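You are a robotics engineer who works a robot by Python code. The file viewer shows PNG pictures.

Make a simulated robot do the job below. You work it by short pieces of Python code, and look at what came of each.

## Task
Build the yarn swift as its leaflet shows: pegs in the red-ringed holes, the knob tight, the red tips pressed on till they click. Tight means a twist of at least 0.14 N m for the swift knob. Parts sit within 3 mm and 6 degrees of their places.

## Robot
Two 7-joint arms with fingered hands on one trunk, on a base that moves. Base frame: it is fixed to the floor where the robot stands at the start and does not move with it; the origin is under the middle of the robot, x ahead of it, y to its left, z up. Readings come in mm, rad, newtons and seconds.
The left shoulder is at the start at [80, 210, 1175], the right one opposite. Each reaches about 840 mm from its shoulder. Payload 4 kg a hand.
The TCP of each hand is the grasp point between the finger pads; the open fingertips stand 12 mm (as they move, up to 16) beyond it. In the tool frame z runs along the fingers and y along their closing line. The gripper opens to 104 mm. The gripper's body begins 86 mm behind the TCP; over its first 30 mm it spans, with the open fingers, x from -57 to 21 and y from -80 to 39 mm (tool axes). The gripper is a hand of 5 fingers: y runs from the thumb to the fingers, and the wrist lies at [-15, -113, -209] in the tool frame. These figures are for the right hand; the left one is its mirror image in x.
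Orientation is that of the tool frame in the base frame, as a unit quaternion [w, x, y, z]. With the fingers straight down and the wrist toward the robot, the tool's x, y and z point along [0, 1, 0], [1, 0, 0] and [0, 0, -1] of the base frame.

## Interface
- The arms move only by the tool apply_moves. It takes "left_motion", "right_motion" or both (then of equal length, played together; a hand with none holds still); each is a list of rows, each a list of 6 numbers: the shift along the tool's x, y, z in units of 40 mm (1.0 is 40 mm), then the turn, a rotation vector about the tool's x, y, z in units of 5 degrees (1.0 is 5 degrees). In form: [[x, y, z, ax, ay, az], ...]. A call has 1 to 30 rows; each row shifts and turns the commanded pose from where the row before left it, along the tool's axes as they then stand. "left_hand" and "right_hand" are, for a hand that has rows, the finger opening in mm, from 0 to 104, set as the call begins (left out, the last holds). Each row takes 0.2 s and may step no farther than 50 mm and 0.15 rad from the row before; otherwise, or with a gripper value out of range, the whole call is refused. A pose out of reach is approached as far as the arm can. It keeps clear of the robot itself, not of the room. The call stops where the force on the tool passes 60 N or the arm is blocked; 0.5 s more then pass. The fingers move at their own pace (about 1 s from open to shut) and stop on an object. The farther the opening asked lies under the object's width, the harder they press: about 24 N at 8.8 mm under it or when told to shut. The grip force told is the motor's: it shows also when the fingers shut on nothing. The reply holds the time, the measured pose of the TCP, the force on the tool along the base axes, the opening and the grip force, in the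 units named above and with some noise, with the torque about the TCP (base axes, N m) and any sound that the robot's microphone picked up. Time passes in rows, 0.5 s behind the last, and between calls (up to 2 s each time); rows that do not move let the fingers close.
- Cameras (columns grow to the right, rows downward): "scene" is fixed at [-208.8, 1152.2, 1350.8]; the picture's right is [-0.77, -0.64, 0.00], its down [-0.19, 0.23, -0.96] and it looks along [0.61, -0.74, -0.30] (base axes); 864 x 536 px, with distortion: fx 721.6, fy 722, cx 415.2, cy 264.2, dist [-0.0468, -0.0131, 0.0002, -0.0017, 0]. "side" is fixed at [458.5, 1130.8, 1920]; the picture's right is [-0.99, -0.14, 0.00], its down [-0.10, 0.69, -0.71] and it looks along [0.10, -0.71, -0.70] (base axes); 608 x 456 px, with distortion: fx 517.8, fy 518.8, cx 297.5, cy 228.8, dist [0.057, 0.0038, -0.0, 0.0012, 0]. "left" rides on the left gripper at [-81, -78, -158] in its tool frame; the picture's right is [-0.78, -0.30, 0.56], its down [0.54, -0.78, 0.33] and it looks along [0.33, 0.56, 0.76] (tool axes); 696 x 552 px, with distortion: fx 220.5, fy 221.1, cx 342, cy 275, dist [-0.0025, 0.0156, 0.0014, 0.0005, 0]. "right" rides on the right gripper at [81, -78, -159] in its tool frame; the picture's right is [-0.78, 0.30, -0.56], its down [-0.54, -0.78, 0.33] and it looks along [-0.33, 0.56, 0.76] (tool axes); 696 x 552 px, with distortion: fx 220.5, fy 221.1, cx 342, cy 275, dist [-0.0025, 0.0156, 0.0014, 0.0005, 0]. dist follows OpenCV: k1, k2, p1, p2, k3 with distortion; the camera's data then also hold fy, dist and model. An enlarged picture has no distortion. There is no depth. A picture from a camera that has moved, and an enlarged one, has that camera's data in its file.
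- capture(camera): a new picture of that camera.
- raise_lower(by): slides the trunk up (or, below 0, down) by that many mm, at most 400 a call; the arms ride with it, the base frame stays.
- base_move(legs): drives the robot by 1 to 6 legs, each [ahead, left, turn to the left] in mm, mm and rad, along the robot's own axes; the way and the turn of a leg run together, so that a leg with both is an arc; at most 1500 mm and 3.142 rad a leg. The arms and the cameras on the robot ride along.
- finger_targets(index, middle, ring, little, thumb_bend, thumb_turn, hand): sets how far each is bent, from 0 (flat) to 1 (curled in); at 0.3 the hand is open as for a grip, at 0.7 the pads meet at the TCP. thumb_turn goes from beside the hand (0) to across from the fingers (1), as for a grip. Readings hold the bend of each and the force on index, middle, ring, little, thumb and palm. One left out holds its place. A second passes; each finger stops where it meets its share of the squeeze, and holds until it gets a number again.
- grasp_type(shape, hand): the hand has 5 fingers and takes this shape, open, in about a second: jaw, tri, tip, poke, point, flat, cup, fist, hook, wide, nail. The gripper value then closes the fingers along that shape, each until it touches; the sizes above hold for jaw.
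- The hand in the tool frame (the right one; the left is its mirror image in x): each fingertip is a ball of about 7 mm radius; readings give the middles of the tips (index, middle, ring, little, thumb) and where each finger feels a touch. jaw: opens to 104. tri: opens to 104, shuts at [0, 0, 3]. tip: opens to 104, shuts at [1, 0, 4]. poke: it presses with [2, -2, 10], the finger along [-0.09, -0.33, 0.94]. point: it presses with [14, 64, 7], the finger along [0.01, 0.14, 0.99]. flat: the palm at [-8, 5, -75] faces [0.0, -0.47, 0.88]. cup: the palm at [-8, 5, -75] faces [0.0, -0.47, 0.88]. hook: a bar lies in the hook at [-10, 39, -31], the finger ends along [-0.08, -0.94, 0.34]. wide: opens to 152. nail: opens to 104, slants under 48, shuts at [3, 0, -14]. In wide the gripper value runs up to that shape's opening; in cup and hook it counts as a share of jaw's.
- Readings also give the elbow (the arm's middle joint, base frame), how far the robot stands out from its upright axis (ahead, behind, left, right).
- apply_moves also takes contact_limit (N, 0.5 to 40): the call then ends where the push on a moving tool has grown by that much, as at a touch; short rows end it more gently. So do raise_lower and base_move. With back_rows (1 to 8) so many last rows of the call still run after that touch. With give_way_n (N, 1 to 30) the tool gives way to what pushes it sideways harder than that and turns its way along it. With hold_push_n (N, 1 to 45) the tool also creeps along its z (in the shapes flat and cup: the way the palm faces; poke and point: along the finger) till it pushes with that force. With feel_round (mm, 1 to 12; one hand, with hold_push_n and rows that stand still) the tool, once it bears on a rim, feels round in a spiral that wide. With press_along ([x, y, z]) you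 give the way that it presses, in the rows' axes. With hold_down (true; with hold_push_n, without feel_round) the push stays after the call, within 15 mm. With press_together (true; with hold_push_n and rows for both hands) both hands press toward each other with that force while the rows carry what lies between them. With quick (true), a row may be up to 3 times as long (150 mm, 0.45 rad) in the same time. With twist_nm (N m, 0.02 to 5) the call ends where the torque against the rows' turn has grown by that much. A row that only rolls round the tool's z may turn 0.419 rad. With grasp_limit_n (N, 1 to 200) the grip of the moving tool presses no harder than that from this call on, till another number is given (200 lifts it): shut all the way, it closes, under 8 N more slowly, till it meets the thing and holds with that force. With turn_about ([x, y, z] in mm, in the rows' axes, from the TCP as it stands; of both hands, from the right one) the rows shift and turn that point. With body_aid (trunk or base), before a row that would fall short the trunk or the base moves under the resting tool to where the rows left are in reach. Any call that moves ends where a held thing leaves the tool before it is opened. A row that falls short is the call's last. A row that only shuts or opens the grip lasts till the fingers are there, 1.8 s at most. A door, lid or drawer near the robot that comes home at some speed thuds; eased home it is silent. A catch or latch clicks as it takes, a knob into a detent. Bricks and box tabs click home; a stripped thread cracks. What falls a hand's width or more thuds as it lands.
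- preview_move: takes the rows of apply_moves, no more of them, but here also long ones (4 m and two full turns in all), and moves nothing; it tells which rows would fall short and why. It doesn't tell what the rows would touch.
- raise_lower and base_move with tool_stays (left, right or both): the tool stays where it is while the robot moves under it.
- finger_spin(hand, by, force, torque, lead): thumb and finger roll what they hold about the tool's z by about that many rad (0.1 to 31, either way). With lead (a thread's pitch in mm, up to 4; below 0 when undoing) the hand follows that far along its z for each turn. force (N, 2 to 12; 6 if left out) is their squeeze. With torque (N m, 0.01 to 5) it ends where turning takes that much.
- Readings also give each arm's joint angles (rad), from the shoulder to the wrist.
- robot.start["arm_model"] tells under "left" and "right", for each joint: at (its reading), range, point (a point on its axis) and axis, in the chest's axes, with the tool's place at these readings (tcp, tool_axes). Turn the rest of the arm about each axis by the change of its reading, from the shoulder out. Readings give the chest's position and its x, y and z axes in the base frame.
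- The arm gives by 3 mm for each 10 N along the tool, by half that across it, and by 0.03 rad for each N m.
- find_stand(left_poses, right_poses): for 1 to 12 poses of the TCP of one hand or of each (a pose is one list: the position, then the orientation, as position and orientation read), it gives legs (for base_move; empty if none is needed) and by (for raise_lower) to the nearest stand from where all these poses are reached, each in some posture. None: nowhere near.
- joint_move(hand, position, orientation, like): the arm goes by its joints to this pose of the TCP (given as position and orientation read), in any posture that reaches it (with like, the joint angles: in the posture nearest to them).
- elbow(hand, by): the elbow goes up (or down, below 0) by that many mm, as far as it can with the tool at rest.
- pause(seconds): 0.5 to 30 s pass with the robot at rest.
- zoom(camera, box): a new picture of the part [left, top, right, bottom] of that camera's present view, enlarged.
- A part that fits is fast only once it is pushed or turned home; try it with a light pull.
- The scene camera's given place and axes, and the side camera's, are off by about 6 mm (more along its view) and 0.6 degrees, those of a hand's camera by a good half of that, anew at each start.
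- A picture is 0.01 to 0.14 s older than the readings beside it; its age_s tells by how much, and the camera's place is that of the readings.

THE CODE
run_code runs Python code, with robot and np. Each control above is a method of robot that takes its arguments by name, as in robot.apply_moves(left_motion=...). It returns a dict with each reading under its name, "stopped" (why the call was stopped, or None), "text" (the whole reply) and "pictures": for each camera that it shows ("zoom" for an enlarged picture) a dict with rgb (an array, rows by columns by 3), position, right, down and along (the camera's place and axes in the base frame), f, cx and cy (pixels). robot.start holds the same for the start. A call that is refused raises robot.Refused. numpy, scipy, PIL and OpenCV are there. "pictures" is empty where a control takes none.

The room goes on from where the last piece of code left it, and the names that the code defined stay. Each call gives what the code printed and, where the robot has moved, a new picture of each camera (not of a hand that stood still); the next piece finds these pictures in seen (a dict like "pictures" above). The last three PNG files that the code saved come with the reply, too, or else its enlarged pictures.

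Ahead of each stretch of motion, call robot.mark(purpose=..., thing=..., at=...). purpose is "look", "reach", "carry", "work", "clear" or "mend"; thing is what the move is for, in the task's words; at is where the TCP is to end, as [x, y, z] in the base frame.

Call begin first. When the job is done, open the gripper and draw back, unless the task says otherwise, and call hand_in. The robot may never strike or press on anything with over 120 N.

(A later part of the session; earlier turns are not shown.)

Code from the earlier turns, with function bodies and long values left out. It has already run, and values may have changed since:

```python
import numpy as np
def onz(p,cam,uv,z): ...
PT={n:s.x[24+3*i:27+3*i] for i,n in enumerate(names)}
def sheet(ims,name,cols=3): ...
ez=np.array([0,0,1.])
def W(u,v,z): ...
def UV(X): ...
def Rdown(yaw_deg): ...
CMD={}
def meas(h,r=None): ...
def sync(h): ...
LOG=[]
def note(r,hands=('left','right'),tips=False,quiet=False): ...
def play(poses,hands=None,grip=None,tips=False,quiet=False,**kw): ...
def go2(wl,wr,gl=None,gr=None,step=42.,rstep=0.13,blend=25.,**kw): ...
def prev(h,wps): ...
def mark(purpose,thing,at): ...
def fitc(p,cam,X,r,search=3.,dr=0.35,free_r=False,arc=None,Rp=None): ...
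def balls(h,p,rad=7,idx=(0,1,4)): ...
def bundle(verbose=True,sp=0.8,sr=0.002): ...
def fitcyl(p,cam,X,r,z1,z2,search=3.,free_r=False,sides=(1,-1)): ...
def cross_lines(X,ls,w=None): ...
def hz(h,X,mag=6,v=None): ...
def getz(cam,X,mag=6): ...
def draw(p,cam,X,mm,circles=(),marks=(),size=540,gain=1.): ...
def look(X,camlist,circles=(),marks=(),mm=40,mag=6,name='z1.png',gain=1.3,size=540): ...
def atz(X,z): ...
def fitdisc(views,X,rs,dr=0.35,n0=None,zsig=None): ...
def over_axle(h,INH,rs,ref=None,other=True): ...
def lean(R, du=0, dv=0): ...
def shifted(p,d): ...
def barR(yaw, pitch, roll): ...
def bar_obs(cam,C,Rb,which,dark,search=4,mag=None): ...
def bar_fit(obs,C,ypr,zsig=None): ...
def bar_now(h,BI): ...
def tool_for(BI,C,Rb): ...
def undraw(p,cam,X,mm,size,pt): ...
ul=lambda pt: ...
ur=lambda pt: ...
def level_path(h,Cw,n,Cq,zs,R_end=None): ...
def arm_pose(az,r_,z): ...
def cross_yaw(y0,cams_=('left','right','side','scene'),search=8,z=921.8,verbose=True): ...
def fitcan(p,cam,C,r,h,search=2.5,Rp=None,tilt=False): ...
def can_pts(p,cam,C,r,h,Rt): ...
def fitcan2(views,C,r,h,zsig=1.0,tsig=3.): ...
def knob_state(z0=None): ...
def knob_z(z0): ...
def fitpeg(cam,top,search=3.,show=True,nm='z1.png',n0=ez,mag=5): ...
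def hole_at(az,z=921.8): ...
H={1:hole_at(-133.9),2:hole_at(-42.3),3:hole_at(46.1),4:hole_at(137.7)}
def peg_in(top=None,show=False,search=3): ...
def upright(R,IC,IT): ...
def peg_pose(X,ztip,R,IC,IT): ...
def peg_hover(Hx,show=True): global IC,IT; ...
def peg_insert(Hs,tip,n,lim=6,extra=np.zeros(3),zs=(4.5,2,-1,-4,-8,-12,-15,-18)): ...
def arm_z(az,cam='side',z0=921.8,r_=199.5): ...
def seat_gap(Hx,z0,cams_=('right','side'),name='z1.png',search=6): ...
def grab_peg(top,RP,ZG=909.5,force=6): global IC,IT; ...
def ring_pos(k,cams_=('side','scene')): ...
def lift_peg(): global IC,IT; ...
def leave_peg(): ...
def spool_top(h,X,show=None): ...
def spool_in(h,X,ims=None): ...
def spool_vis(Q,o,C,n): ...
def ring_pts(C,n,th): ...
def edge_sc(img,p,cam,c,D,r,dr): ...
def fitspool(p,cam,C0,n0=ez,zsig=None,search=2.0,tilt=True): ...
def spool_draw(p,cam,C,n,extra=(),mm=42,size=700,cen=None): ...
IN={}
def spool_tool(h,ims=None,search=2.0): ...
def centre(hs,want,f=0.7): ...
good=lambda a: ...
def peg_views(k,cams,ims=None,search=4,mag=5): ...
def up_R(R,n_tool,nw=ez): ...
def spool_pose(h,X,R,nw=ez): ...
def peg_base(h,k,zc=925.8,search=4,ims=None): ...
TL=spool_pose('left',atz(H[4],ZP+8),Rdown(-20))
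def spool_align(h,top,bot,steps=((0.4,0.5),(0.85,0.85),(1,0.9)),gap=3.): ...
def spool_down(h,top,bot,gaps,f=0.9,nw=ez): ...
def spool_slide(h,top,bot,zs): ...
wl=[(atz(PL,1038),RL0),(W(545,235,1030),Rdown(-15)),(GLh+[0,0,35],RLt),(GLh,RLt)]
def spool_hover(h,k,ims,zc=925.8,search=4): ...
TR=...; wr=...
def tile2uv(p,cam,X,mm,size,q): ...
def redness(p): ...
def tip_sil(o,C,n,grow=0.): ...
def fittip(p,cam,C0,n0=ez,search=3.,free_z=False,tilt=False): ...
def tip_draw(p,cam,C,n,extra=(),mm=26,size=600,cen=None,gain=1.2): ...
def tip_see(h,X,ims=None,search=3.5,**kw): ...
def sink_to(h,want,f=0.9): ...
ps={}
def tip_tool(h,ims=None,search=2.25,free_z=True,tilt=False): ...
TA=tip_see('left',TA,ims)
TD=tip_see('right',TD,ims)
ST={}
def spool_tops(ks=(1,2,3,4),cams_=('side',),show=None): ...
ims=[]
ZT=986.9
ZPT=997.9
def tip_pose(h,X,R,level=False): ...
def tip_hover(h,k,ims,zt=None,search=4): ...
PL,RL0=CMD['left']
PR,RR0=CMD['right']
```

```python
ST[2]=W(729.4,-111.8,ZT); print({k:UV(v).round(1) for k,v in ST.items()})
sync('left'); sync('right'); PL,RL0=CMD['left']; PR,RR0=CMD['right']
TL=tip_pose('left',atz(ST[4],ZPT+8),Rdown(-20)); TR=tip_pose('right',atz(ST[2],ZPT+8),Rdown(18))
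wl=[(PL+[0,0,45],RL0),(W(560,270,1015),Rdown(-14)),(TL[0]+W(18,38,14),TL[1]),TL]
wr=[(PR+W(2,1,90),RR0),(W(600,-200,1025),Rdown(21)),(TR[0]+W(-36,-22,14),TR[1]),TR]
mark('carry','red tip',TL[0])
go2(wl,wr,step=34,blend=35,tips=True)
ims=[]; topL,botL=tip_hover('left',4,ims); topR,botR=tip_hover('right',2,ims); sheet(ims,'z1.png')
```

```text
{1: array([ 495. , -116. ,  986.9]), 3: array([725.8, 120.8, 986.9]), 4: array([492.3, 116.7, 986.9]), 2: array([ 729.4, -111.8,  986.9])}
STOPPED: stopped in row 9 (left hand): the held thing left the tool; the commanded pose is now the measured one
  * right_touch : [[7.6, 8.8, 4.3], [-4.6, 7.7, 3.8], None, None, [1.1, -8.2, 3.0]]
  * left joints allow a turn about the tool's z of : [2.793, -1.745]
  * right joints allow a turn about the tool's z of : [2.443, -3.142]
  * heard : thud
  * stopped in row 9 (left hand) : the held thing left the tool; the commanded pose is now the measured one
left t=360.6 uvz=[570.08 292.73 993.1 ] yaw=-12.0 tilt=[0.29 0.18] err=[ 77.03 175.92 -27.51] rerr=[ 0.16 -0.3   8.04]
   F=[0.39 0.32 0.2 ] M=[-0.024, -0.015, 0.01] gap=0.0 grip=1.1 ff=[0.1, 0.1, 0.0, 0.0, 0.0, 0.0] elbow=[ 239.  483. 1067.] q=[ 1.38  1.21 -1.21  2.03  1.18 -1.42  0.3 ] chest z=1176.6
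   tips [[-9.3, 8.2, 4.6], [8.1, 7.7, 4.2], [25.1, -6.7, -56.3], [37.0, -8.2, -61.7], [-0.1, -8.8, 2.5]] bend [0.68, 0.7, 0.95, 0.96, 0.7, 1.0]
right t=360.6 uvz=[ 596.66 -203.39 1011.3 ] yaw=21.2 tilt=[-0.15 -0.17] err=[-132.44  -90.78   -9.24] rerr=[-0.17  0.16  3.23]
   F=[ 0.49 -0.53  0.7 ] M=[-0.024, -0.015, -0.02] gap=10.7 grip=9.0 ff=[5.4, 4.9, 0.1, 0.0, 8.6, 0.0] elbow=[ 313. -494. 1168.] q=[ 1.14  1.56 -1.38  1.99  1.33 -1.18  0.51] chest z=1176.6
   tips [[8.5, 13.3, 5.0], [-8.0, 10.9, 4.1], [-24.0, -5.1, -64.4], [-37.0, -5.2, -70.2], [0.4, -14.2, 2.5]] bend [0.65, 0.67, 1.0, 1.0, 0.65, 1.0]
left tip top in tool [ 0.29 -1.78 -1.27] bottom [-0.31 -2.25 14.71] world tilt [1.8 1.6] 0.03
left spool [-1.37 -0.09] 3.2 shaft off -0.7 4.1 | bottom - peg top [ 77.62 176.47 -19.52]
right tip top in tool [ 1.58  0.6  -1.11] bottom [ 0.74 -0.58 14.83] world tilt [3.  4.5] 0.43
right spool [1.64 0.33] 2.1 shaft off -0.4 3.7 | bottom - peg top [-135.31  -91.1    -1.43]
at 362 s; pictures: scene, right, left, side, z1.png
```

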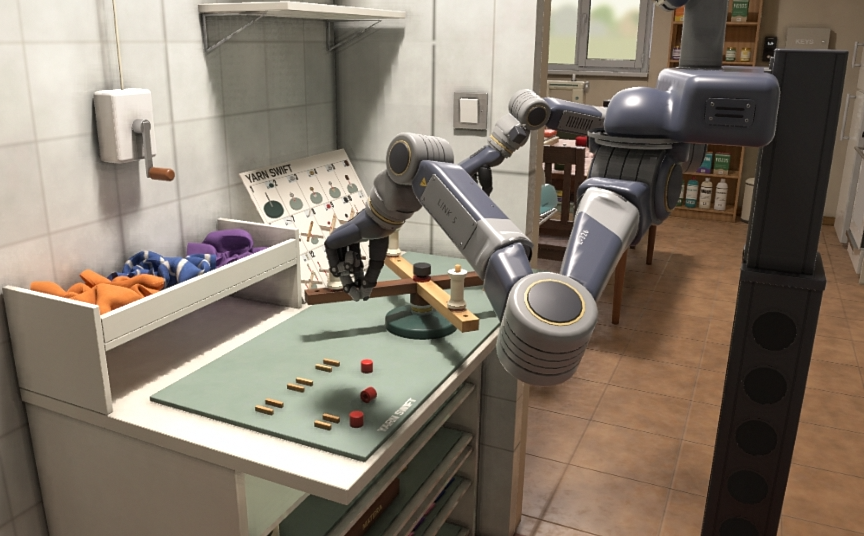

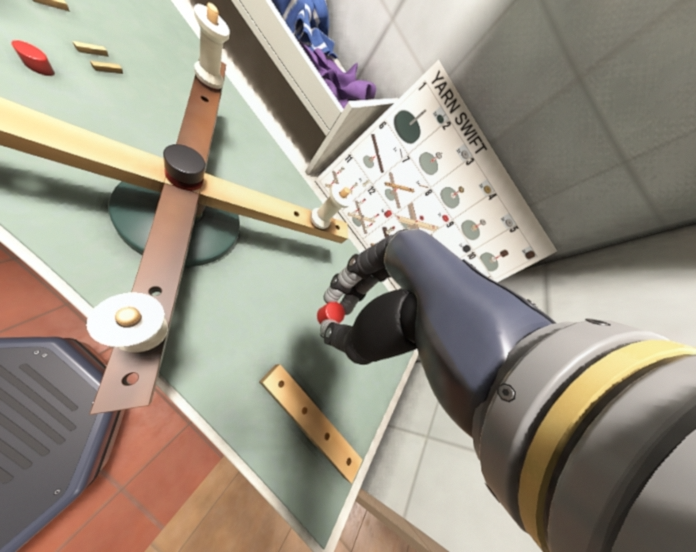

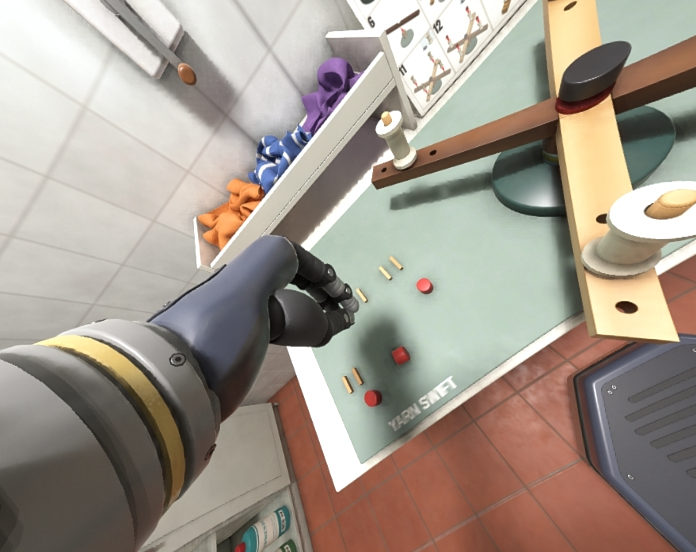

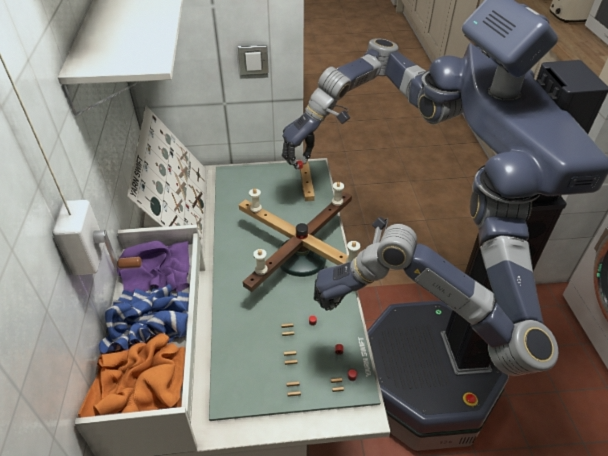

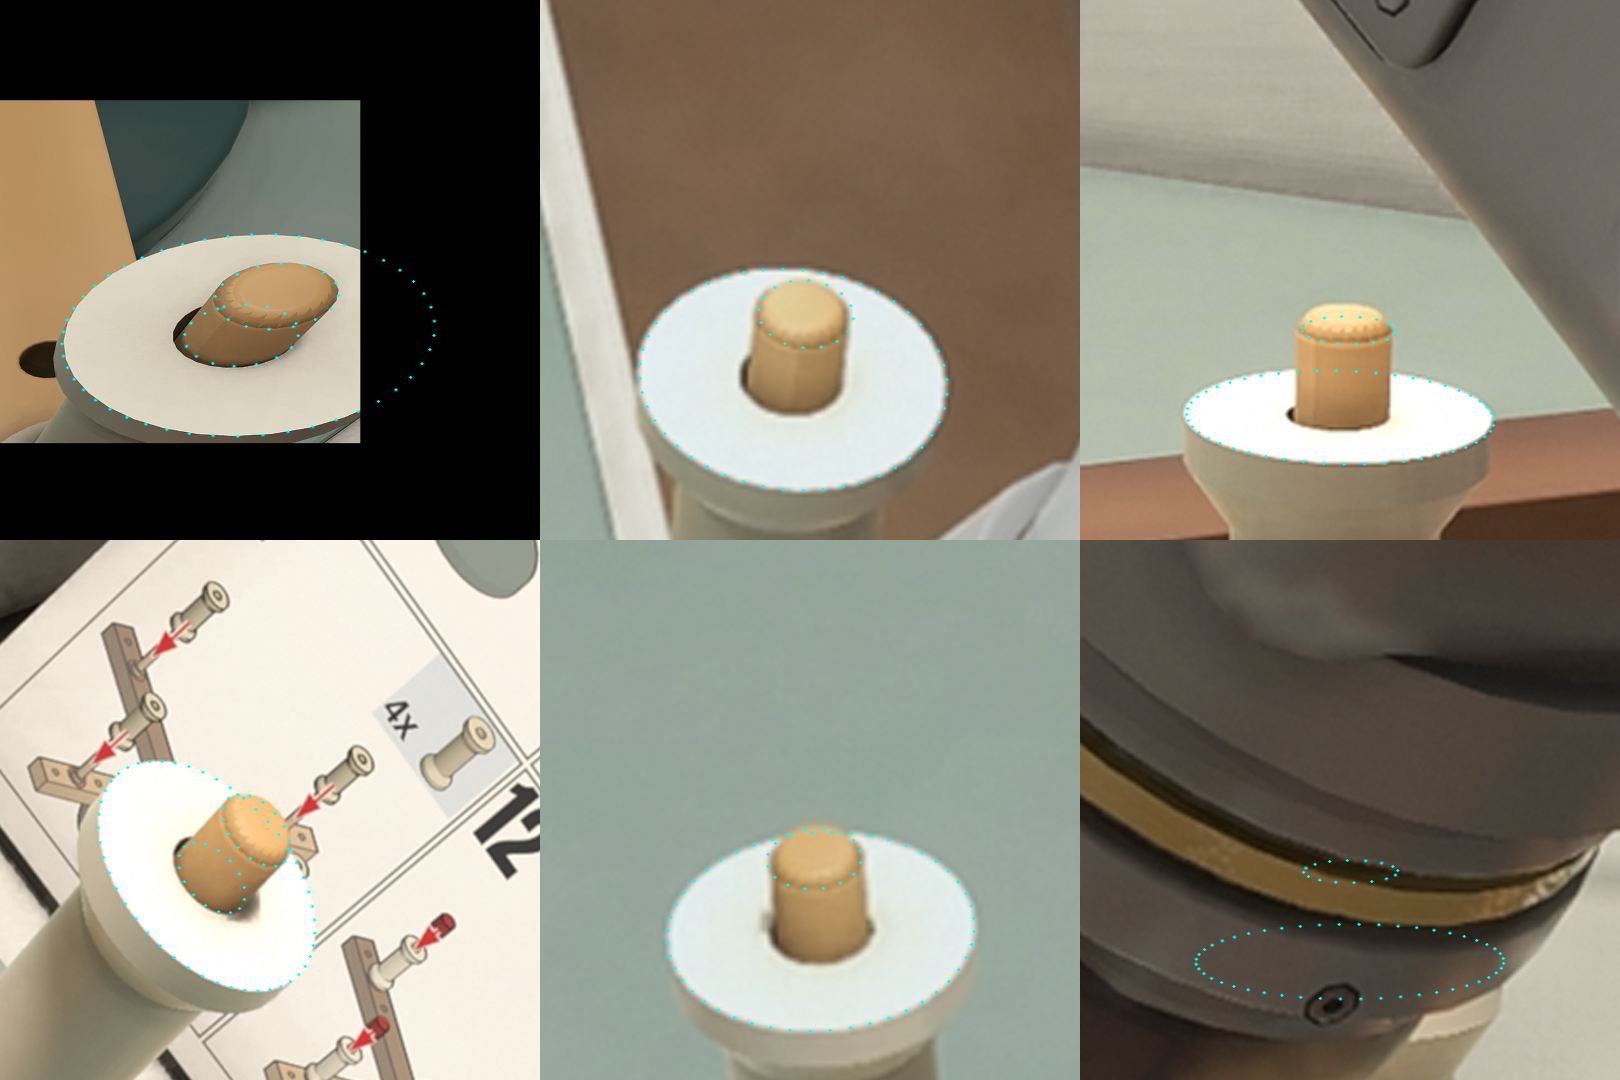

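```python
X=onz(seen['side'],'side',(339,349),840); print(UV(X))
ims=[]
for cam in('left','side','scene'):
    ims.append(draw(getz(cam,X,6),cam,X,28,size=560,gain=1.3))
tip_tool('right',ims,tilt=True)
P,R=meas('right'); ims.append(draw(getz('side',P,6),'side',P-[0,0,5],28,size=560,gain=1.3))
sheet(ims,'z1.png')
print(LOG[-1]['text'])
```

```text
[552.86 313.69 840.  ]
right tip top in tool [ 1.55  0.63 -1.14] bottom [ 0.79 -0.66 14.79] world tilt [3.5 4.4] 0.44
time_s: 360.6
left_position: [484.2, 419.8, 993.1]
left_orientation: [0.0, 0.696, 0.718, 0.003]
left_wrist_force: [0.3, 0.4, 0.2]
left_moment: [-0.02, -0.02, 0.01]
left_finger_gap: 0.0
left_grasp_force: 1.1
left_shape: tri
left_bend: [0.68, 0.7, 0.95, 0.96, 0.7, 1.0]
left_finger forces: [0.1, 0.1, 0.0, 0.0, 0.0, 0.0]
left_fingertips: [[-9.3, 8.2, 4.6], [8.1, 7.7, 4.2], [25.1, -6.7, -56.3], [37.0, -8.2, -61.7], [-0.1, -8.8, 2.5]]
left_joint angles: [1.379, 1.211, -1.211, 2.033, 1.175, -1.419, 0.298]
left_elbow: [117.5, 526.3, 1067.1]
right_position: [627.9, -55.8, 1011.3]
right_orientation: [0.0, 0.462, 0.887, -0.002]
right_wrist_force: [0.6, -0.4, 0.7]
right_moment: [-0.02, -0.02, -0.02]
right_finger_gap: 10.7
right_grasp_force: 9.0
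right_shape: tri
right_bend: [0.65, 0.67, 1.0, 1.0, 0.65, 1.0]
right_finger forces: [5.4, 4.9, 0.1, 0.0, 8.6, 0.0]
right_fingertips: [[8.5, 13.3, 5.0], [-8.0, 10.9, 4.1], [-24.0, -5.1, -64.4], [-37.0, -5.2, -70.2], [0.4, -14.2, 2.5]]
right_touch: [[7.6, 8.8, 4.3], [-4.6, 7.7, 3.8], -, -, [1.1, -8.2, 3.0]]
right_joint angles: [1.141, 1.56, -1.379, 1.986, 1.333, -1.182, 0.513]
right_elbow: [421.4, -405.4, 1168.0]
left joints allow a turn about the tool's z of: [2.793, -1.745]
right joints allow a turn about the tool's z of: [2.443, -3.142]
trunk travel left (down, up): [-551.0, 289.0]
robot x, y, heading: [126.4, 29.8, 0.241]
stands out: [523.0, 270.0, 561.0, 559.0]
chest position: [125.7, 29.5, 1176.6]
chest axes: [[0.9716, 0.2366, -0.0014], [-0.2366, 0.9716, -0.0001], [0.0013, 0.0004, 1.0]]
heard: thud
stopped in row 9 (left hand): the held thing left the tool; the commanded pose is now the measured one
at 362 s; pictures: z1.png
```

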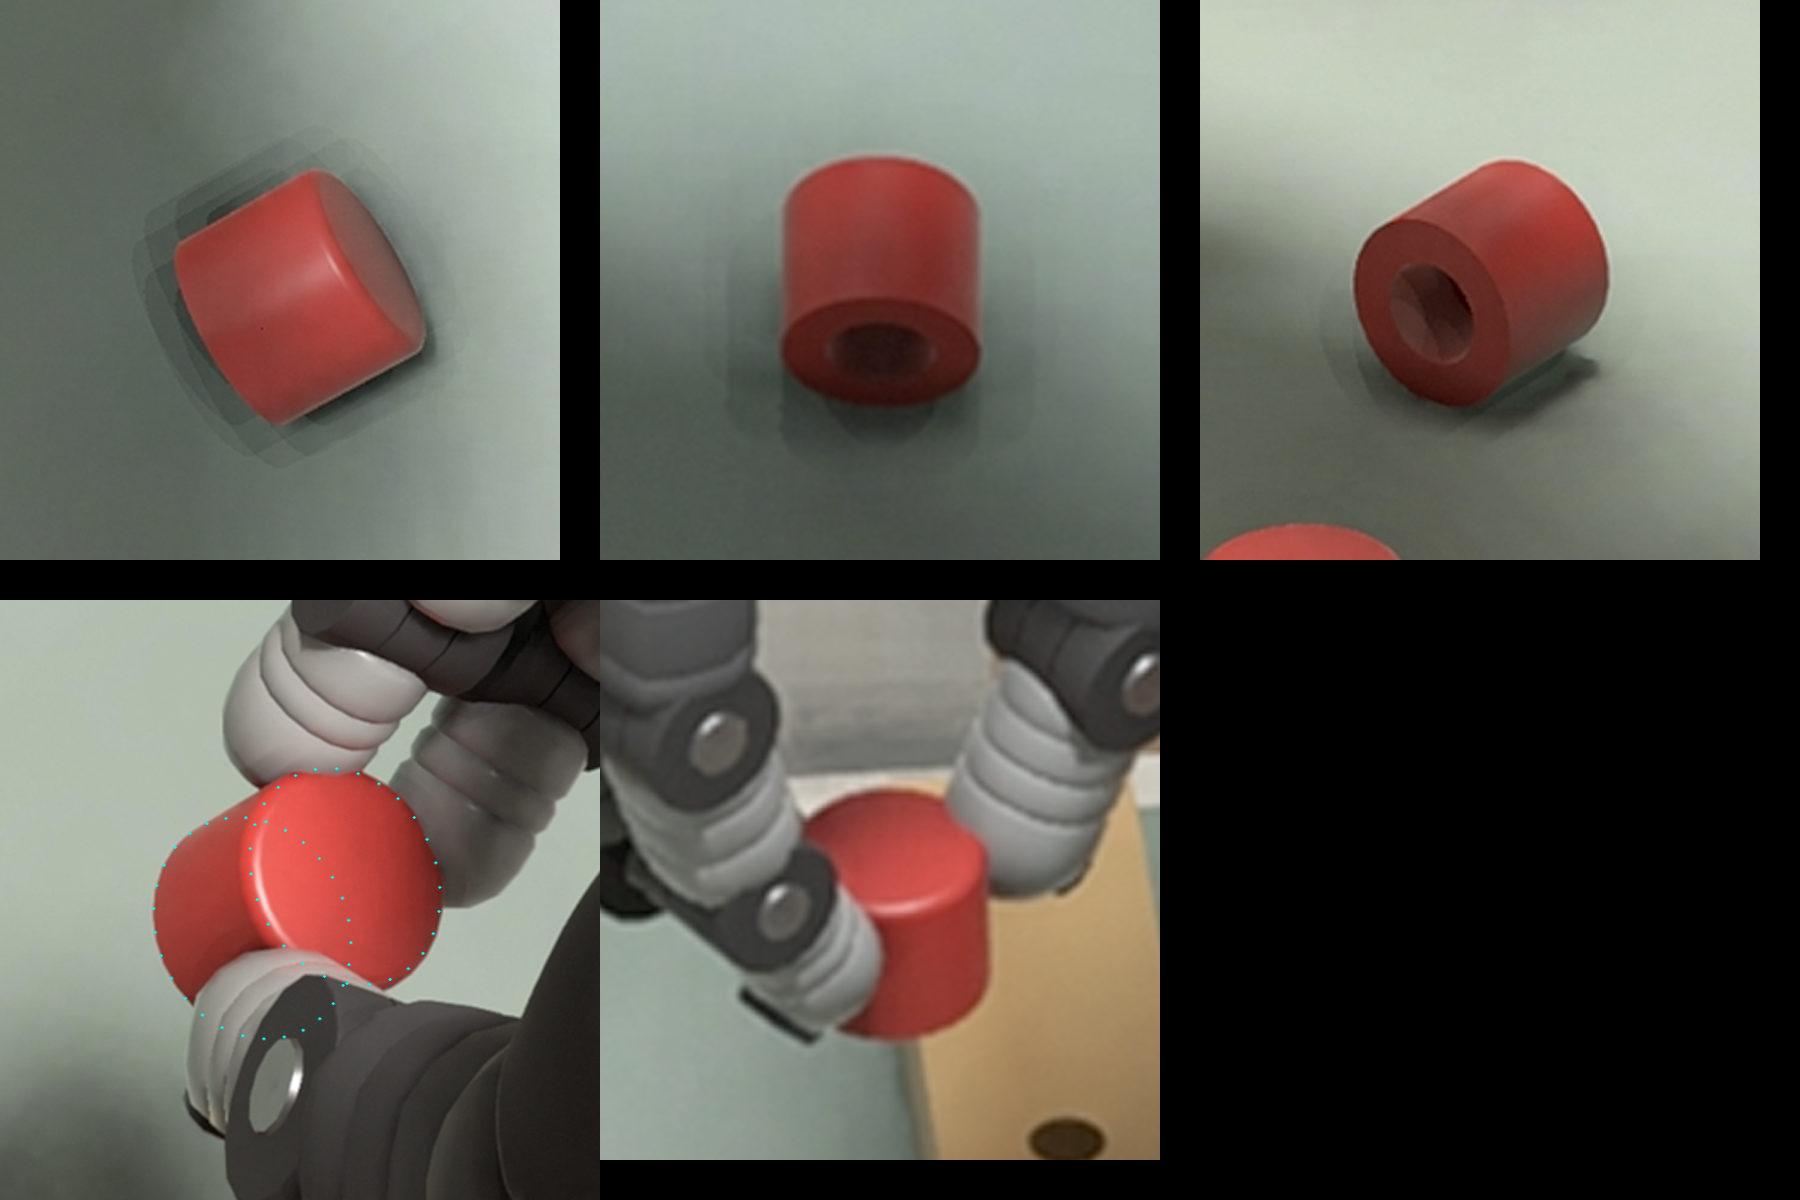

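```python
PT['tA']=W(552.9,313.7,840.3)
mark('reach','red tip',PT['tC'])
note(robot.grasp_type(shape='tip',hand='left'),quiet=True)
tip_tool('right',tilt=True); c,n=IN['right']; n2=n*0.7-0.3*ez; n2/=np.linalg.norm(n2); IN['right']=(c-16*n+16*n2,n2)
sync('left'); sync('right'); PL,RL0=CMD['left']; PR,RR0=CMD['right']
WP=np.array([-0.9,-0.6,-2.5]); RC=Rdown(-38); GL=PT['tC']-RC@WP
TR=tip_pose('right',atz(ST[2],ZPT+9),Rdown(18),level=True)
wl=[(W(596,250,950),Rdown(-32)),(GL+[0,0,50],RC),(GL+[0,0,19],RC)]
wr=[(TR[0]+W(-40,-26,14),TR[1]),TR]
print(prev('left',wl)[:40])
mark('carry','red tip',TR[0])
go2(wl,wr,gl=32,step=24,blend=25,tips=True)
ims=[]; topR,botR=tip_hover('right',2,ims); TCp=tip_see('left',PT['tC'],ims); sheet(ims,'z1.png')
```

```text
right tip top in tool [ 1.5   0.7  -1.08] bottom [ 0.78 -0.66 14.85] world tilt [3.8 4.4] 0.44
every row is in reach
left fingertips at
  * right_touch : [[7.0, 7.9, 4.1], [-6.3, 7.9, 4.0], None, None, [1.0, -9.2, 2.6]]
  * left joints allow a turn about the tool's z of : [2.967, -1.571]
  * right joints allow a turn about the tool's z of : [2.269, -1.92]
left t=364.9 uvz=[606.71 224.88 863.  ] yaw=-37.9 tilt=[0.22 0.08] err=[-0.32  0.54  0.3 ] rerr=[ 0.08 -0.22  0.08]
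   F=[-0.05  1.04 -0.3 ] M=[0.014, 0.017, 0.02] gap=33.4 grip=0.1 ff=[0.0, 0.0, 0.0, 0.0, 0.0, 0.0] elbow=[ 268.  450. 1004.] q=[ 1.24  0.97 -1.48  1.78  1.13 -1.13 -0.23] chest z=1176.6
   tips [[-0.4, 23.0, 4.9], [8.8, -3.6, -47.1], [25.3, -6.5, -55.6], [35.9, -8.2, -61.8], [-0.4, -24.6, 2.2]] bend [0.58, 0.93, 0.95, 0.96, 0.57, 1.0]
right t=364.9 uvz=[ 729.28 -113.64 1020.4 ] yaw=18.3 tilt=[2.65 2.7 ] err=[-0.29 -0.58 -1.33] rerr=[-0.06  0.01  0.3 ]
   F=[-0.95  0.33  0.  ] M=[-0.012, -0.007, 0.01] gap=9.6 grip=6.3 ff=[4.6, 2.2, 0.0, 0.1, 6.6, 0.0] elbow=[ 433. -408. 1178.] q=[ 0.65  1.59 -1.42  1.5   1.22 -1.1   0.6 ] chest z=1176.6
   tips [[8.5, 13.3, 5.0], [-9.5, 12.1, 3.6], [-25.7, -3.4, -65.5], [-37.0, -5.2, -70.2], [0.4, -14.2, 2.5]] bend [0.64, 0.66, 1.0, 1.0, 0.65, 1.0]
right tip top in tool [ 1.47  0.46 -1.38] bottom [ 1.29 -0.99 14.55] world tilt [ 2.1 -0.4] 0.33
right spool [ 0.49 -0.73] 1.9 shaft off 0.95 1.2 | bottom - peg top [-1.62 -0.39  7.96]
left tip [605.8  225.13 846.2 ] in tool [-0.42 -0.9  16.8 ] 0.48
at 365 s; pictures: scene, right, left, side, z1.png
```

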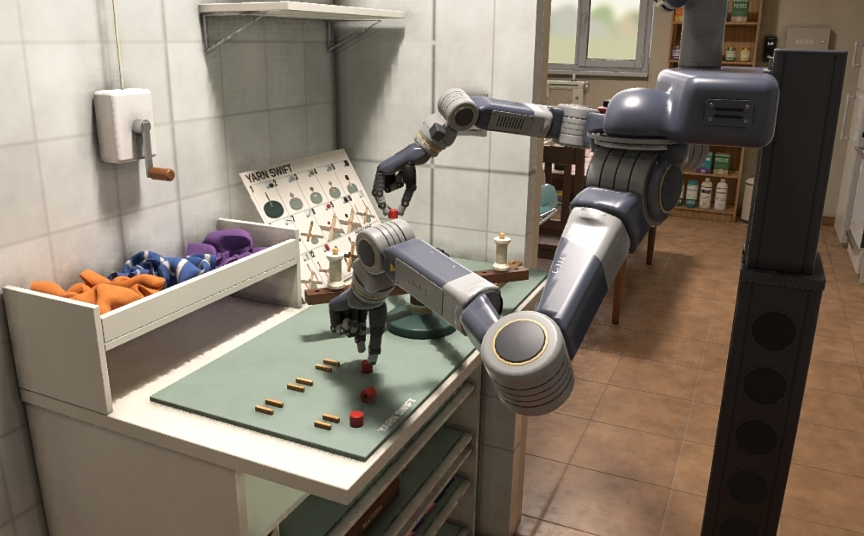

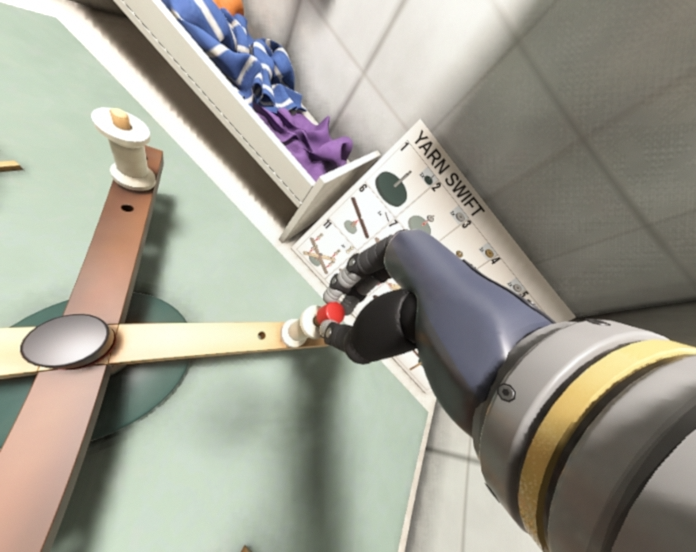

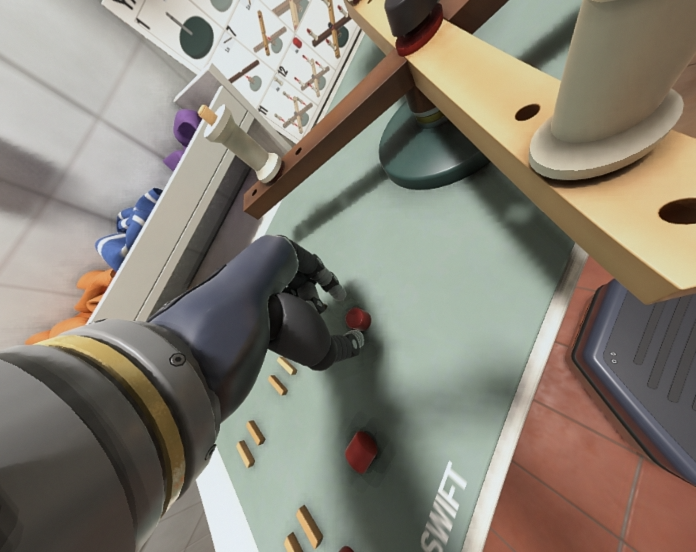

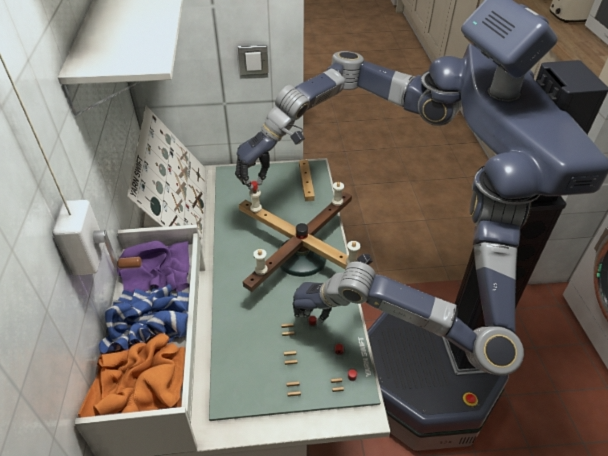

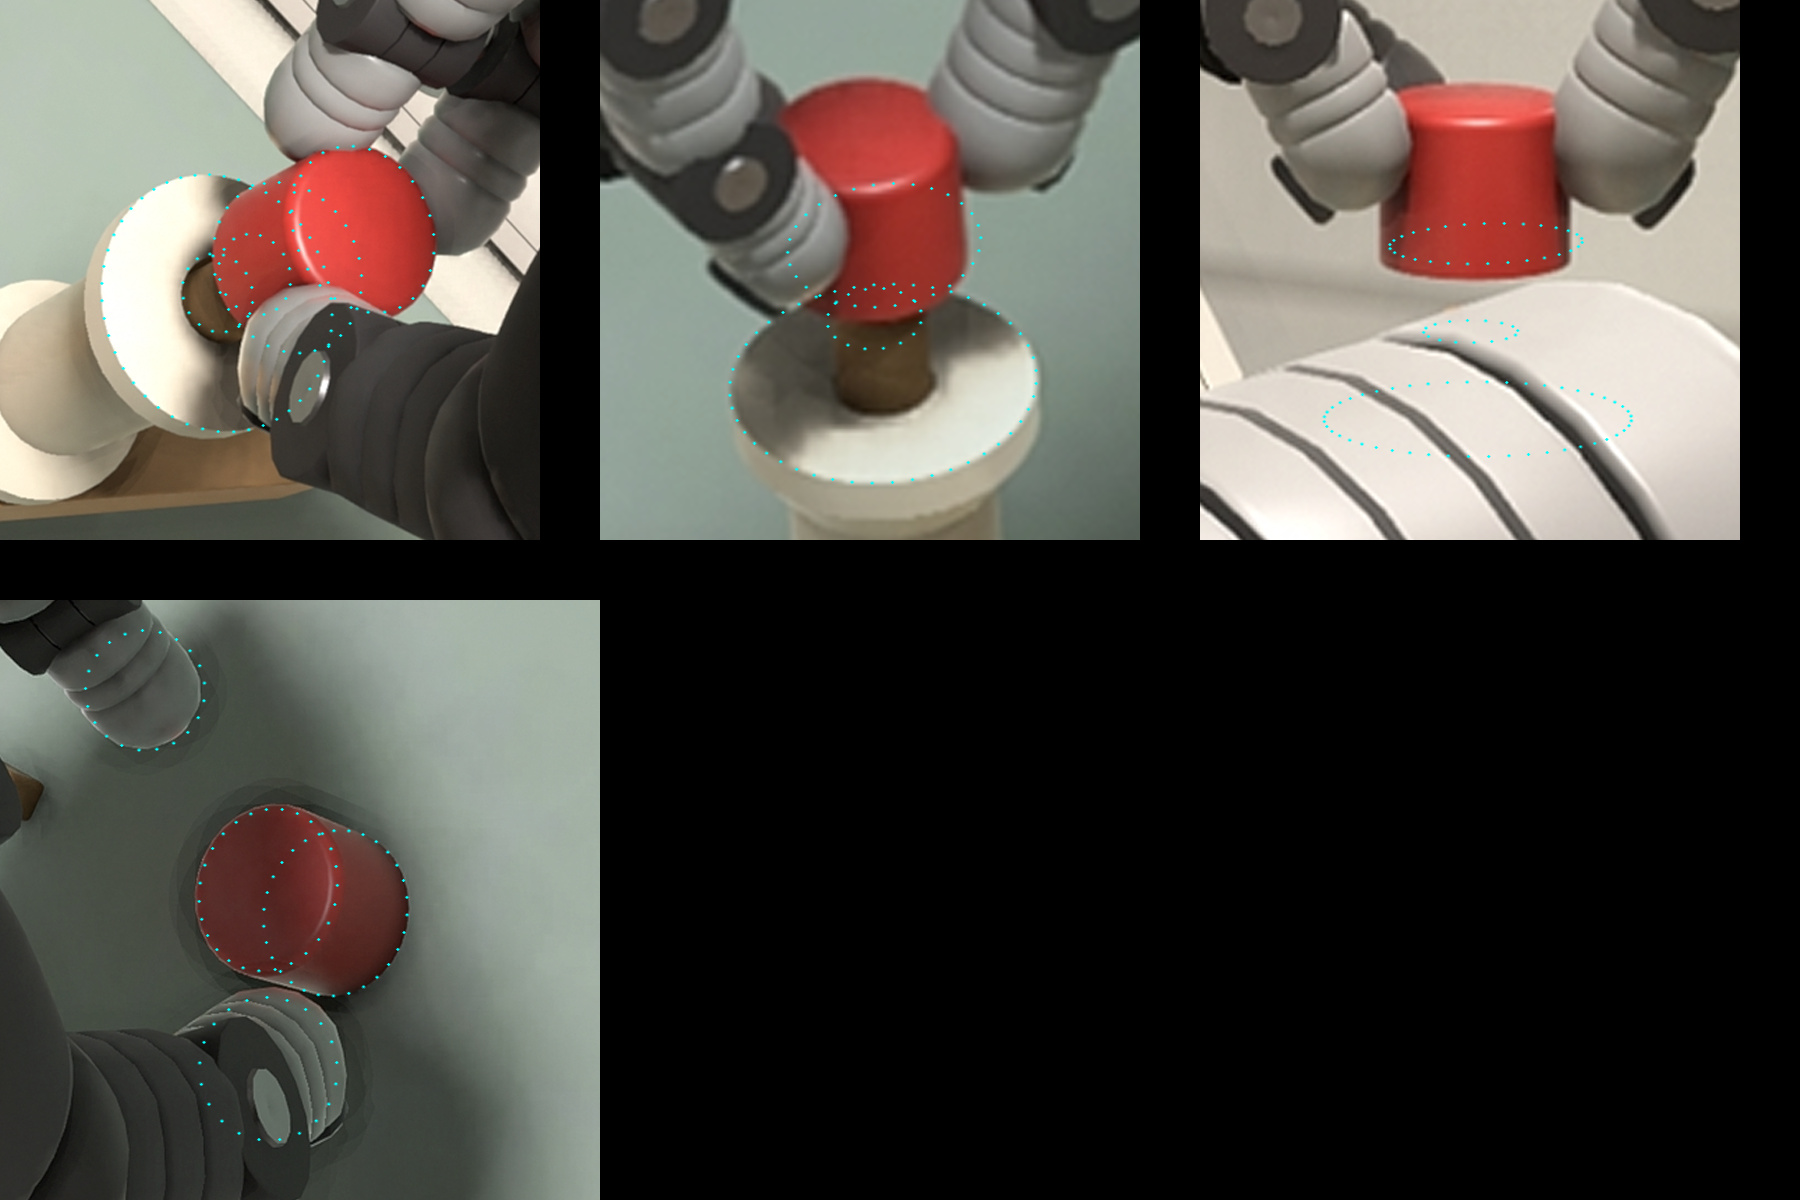

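```python
WP=np.array([-0.6,-0.6,-2.5])
sync('right'); P,R=CMD['right']
pr=[(P+W(0.2,0,-z),R) for z in(2.5,5,7,9,10.5)]
pl=sink_to('left',WP,0.9)
mark('work','red tip',pr[-1][0])
r=play({'left':pl,'right':pr},contact_limit=3,tips=True); print(r['stopped'])
ims=[]; topR,botR=tip_hover('right',2,ims); TCp=tip_see('left',TCp,ims); keep=IN['left']; tip_tool('left'); sheet(ims,'z1.png')
spool_tops((4,))
```

```text
* right_touch : [[6.8, 8.0, 3.8], [-5.7, 7.5, 4.3], None, None, [1.0, -10.4, 2.7]]
  * left joints allow a turn about the tool's z of : [2.967, -1.745]
  * right joints allow a turn about the tool's z of : [2.269, -1.92]
left t=366.5 uvz=[606.73 224.98 843.6 ] yaw=-37.9 tilt=[0.22 0.08] err=[ 0.07 -0.22 -0.1 ] rerr=[0. 0. 0.]
   F=[-0.61  0.46  0.  ] M=[0.036, -0.019, 0.0] gap=33.4 grip=0.1 ff=[0.1, 0.0, 0.0, 0.0, 0.0, 0.1] elbow=[263. 447. 994.] q=[ 1.26  0.93 -1.51  1.76  1.1  -1.1  -0.26] chest z=1176.6
   tips [[-0.4, 23.0, 4.9], [8.8, -3.6, -47.1], [25.3, -6.5, -55.6], [35.9, -8.2, -61.8], [-0.4, -24.6, 2.2]] bend [0.58, 0.93, 0.95, 0.96, 0.57, 1.0]
right t=366.5 uvz=[ 730.15 -111.38 1011.2 ] yaw=18.2 tilt=[2.8  2.87] err=[0.66 2.26 1.3 ] rerr=[ 0.17 -0.16  0.  ]
   F=[ 0.27 -0.17  0.7 ] M=[-0.003, 0.032, -0.02] gap=9.6 grip=6.1 ff=[4.6, 2.3, 0.0, 0.0, 6.6, 0.0] elbow=[ 434. -411. 1170.] q=[ 0.65  1.57 -1.43  1.51  1.2  -1.09  0.61] chest z=1176.6
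   tips [[8.5, 13.3, 5.0], [-9.5, 12.1, 3.6], [-25.7, -3.4, -65.5], [-37.0, -5.2, -70.2], [0.4, -14.2, 2.5]] bend [0.64, 0.66, 1.0, 1.0, 0.65, 1.0]
None
right tip top in tool [ 1.47  0.5  -1.49] bottom [ 1.18 -0.92 14.45] world tilt [ 1.7 -0.3] 0.31
right spool [0.45 2.17] 2.0 shaft off -0.2 0.6 | bottom - peg top [-0.16 -0.01 -1.13]
left tip [606.08 223.69 846.2 ] in tool [-1.41  0.29 -2.6 ] 0.51
left tip top in tool [-1.71 -0.03 -3.2 ] bottom [-1.76 -0.06 12.8 ] world tilt [-0.  0.] 0.52
4 side [492.8 112.3 986.9] 3.1
at 366 s; pictures: scene, right, left, side, z1.png
```

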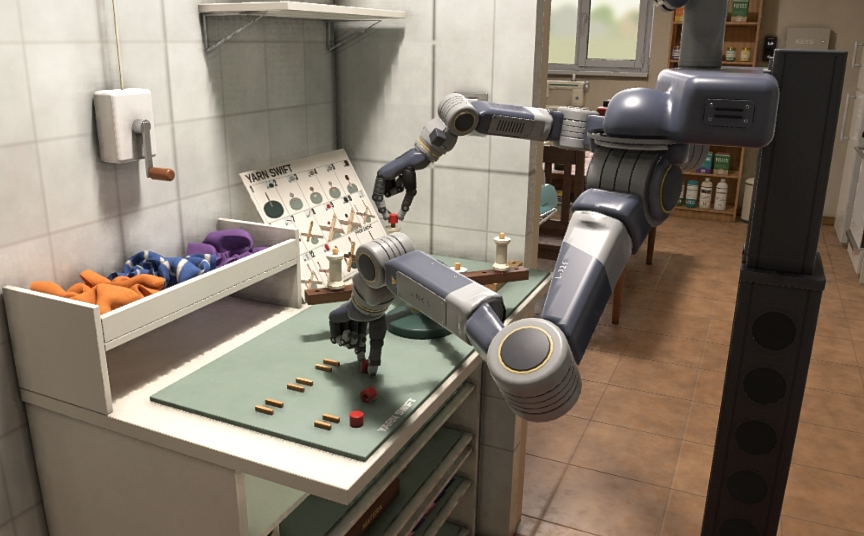

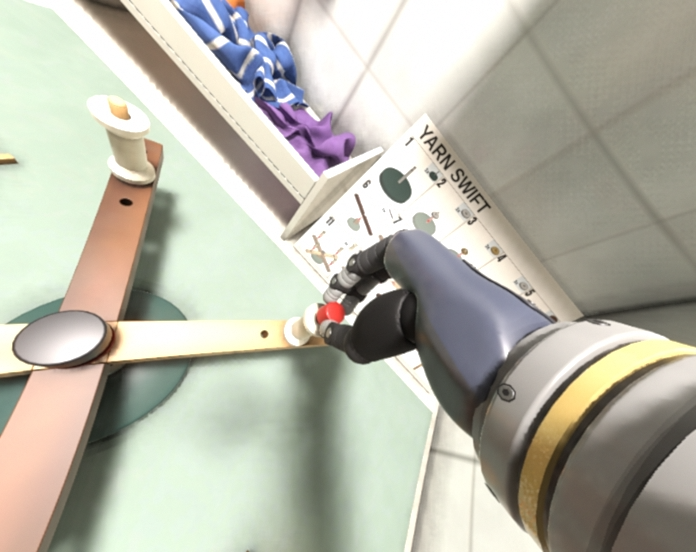

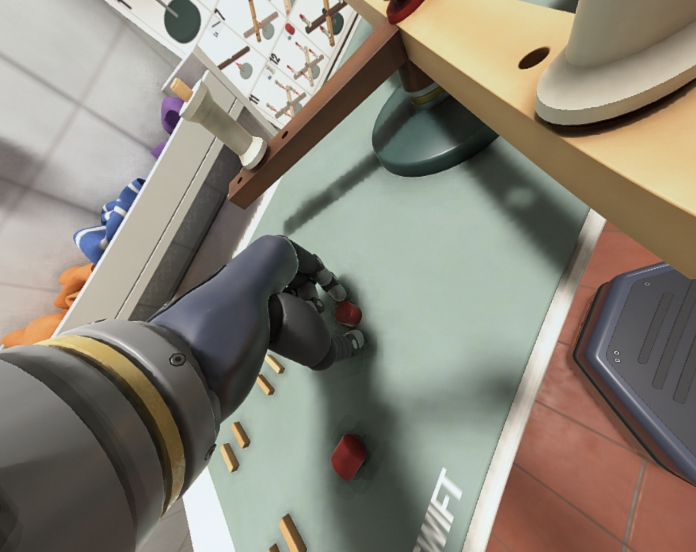

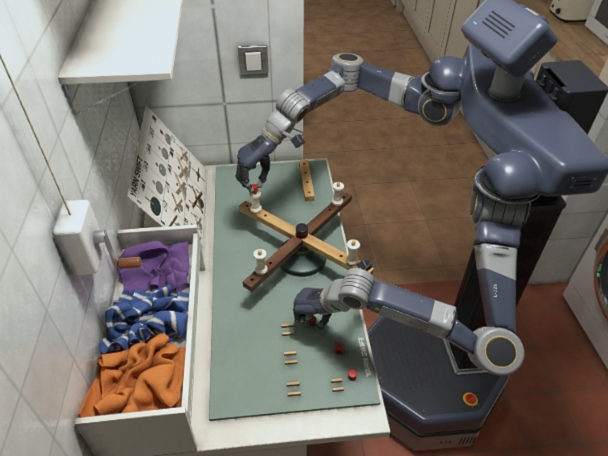

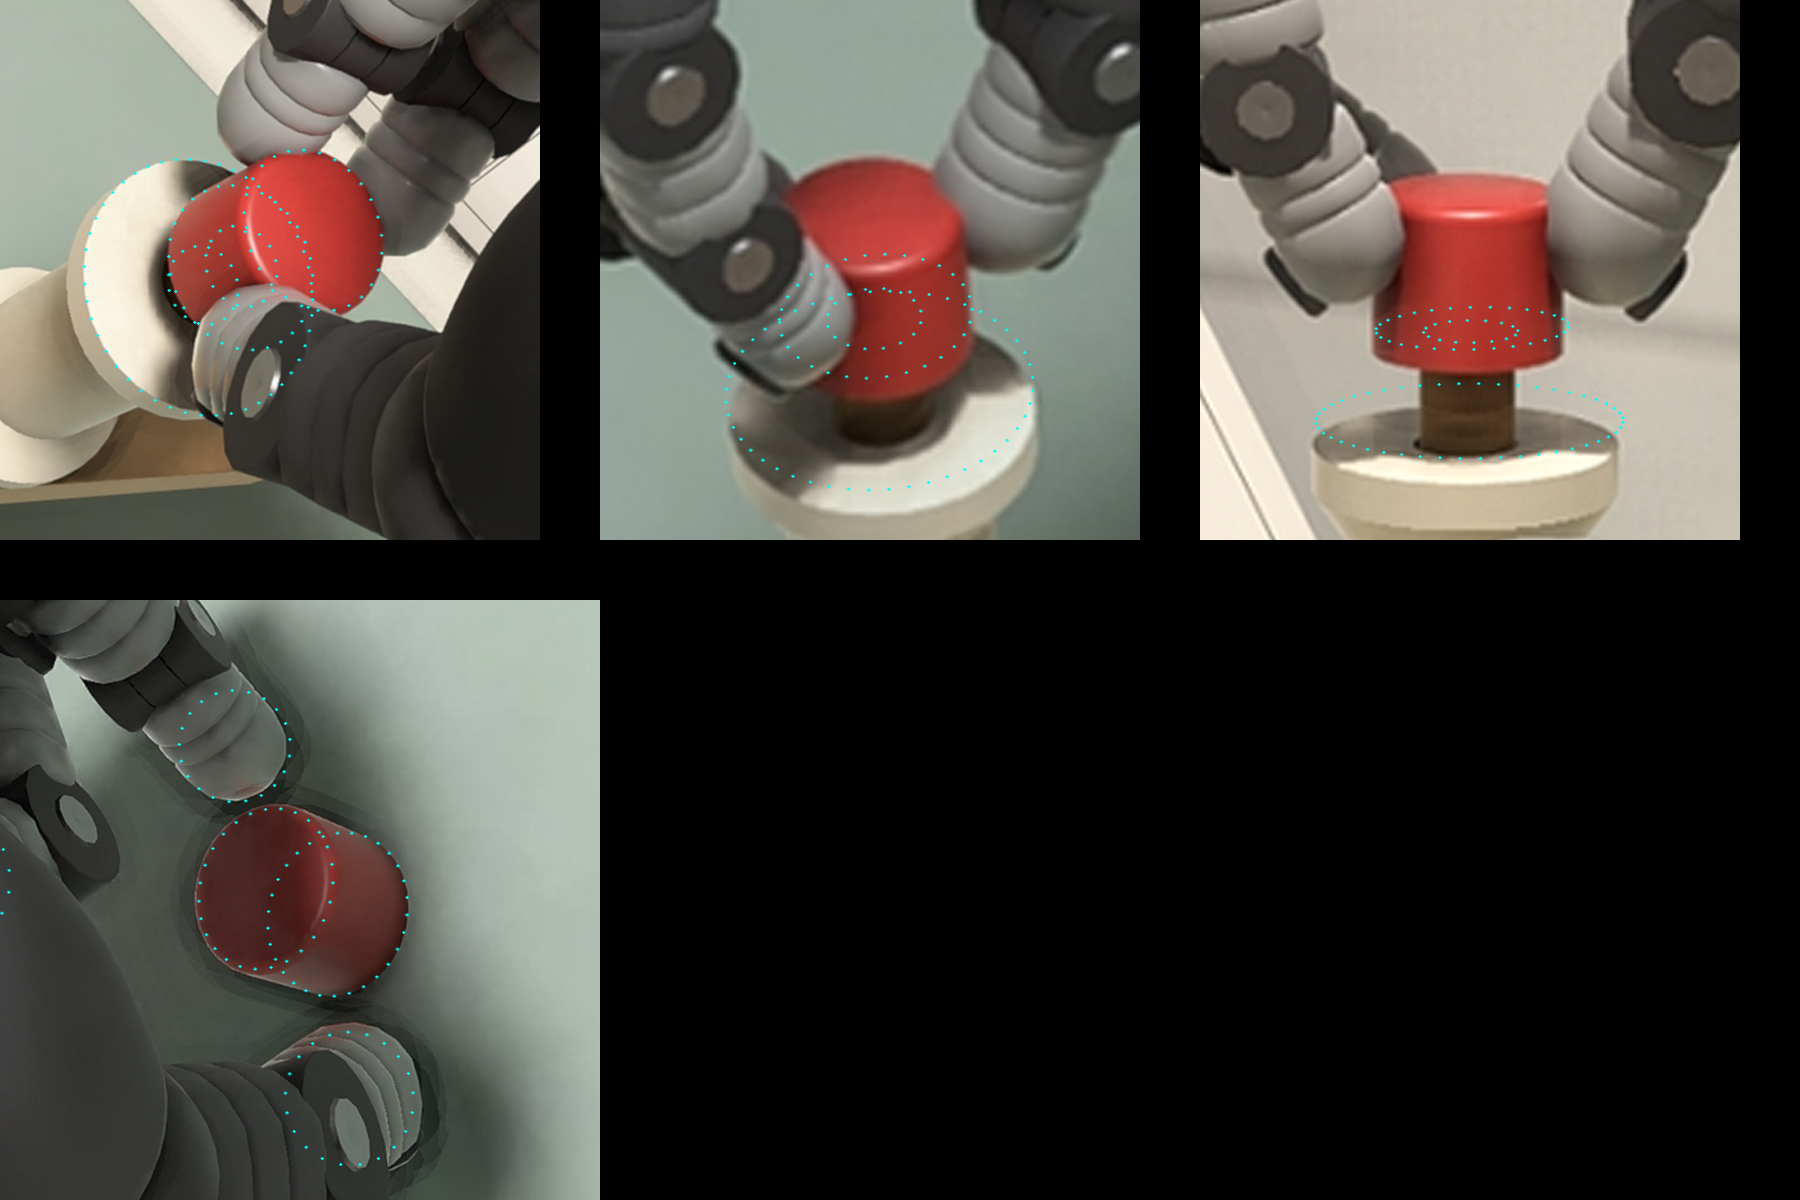

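```python
IN['left']=(np.array([-1.55,0.15,-2.9]),-ez)
mark('reach','red tip',CMD['left'][0])
centre(('left',),WP,0.8); c=tip_tool('left')
if abs(c[0]-WP[0])<0.8:
    sync('left'); r=play({'left':[CMD['left']]},grip={'left':0},grasp_limit_n=5,tips=True)
    ims=[]; tip_tool('left',ims); ims.append(draw(getz('left',meas('left')[0],6),'left',meas('left')[0],26,balls('left',getz('left',meas('left')[0],6),idx=(0,4)),size=600,gain=1.4)); sheet(ims,'z1.png')
```

```text
left tip top in tool [-0.52 -0.94 -3.15] bottom [-0.52 -0.94 12.85] world tilt [-0.2 -0.1] 0.52
  * left_mean force : [-0.04, 0.03, 0.02]
  * left_touch : [[0.1, 10.8, 3.8], None, None, None, [-0.3, -7.7, 3.3]]
  * right_mean force : [0.22, -0.09, 0.53]
  * right_touch : [[7.6, 8.1, 4.3], [-5.8, 8.4, 3.9], None, None, [1.2, -8.7, 3.0]]
  * left joints allow a turn about the tool's z of : [2.967, -1.745]
left t=368.2 uvz=[604.94 223.98 844.5 ] yaw=-37.9 tilt=[0.22 0.08] err=[-0.12 -0.07  0.1 ] rerr=[0. 0. 0.]
   F=[ 0.03 -0.32 -0.4 ] M=[0.007, -0.012, 0.01] gap=16.8 grip=4.8 ff=[3.0, 0.0, 0.0, 0.1, 3.0, 0.1] elbow=[263. 447. 994.] q=[ 1.26  0.93 -1.51  1.76  1.1  -1.1  -0.25] chest z=1176.6
   tips [[-1.0, 16.5, 3.7], [9.2, -4.5, -48.9], [25.2, -7.0, -56.2], [36.3, -7.4, -63.0], [0.3, -14.3, 3.4]] bend [0.62, 0.94, 0.96, 0.97, 0.65, 1.0]
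left tip top in tool [-0.26  0.5  -3.03] bottom [-0.26  0.5  12.97] world tilt [-0.2 -0.1] 0.43
at 368 s; pictures: scene, left, side, z1.png
```

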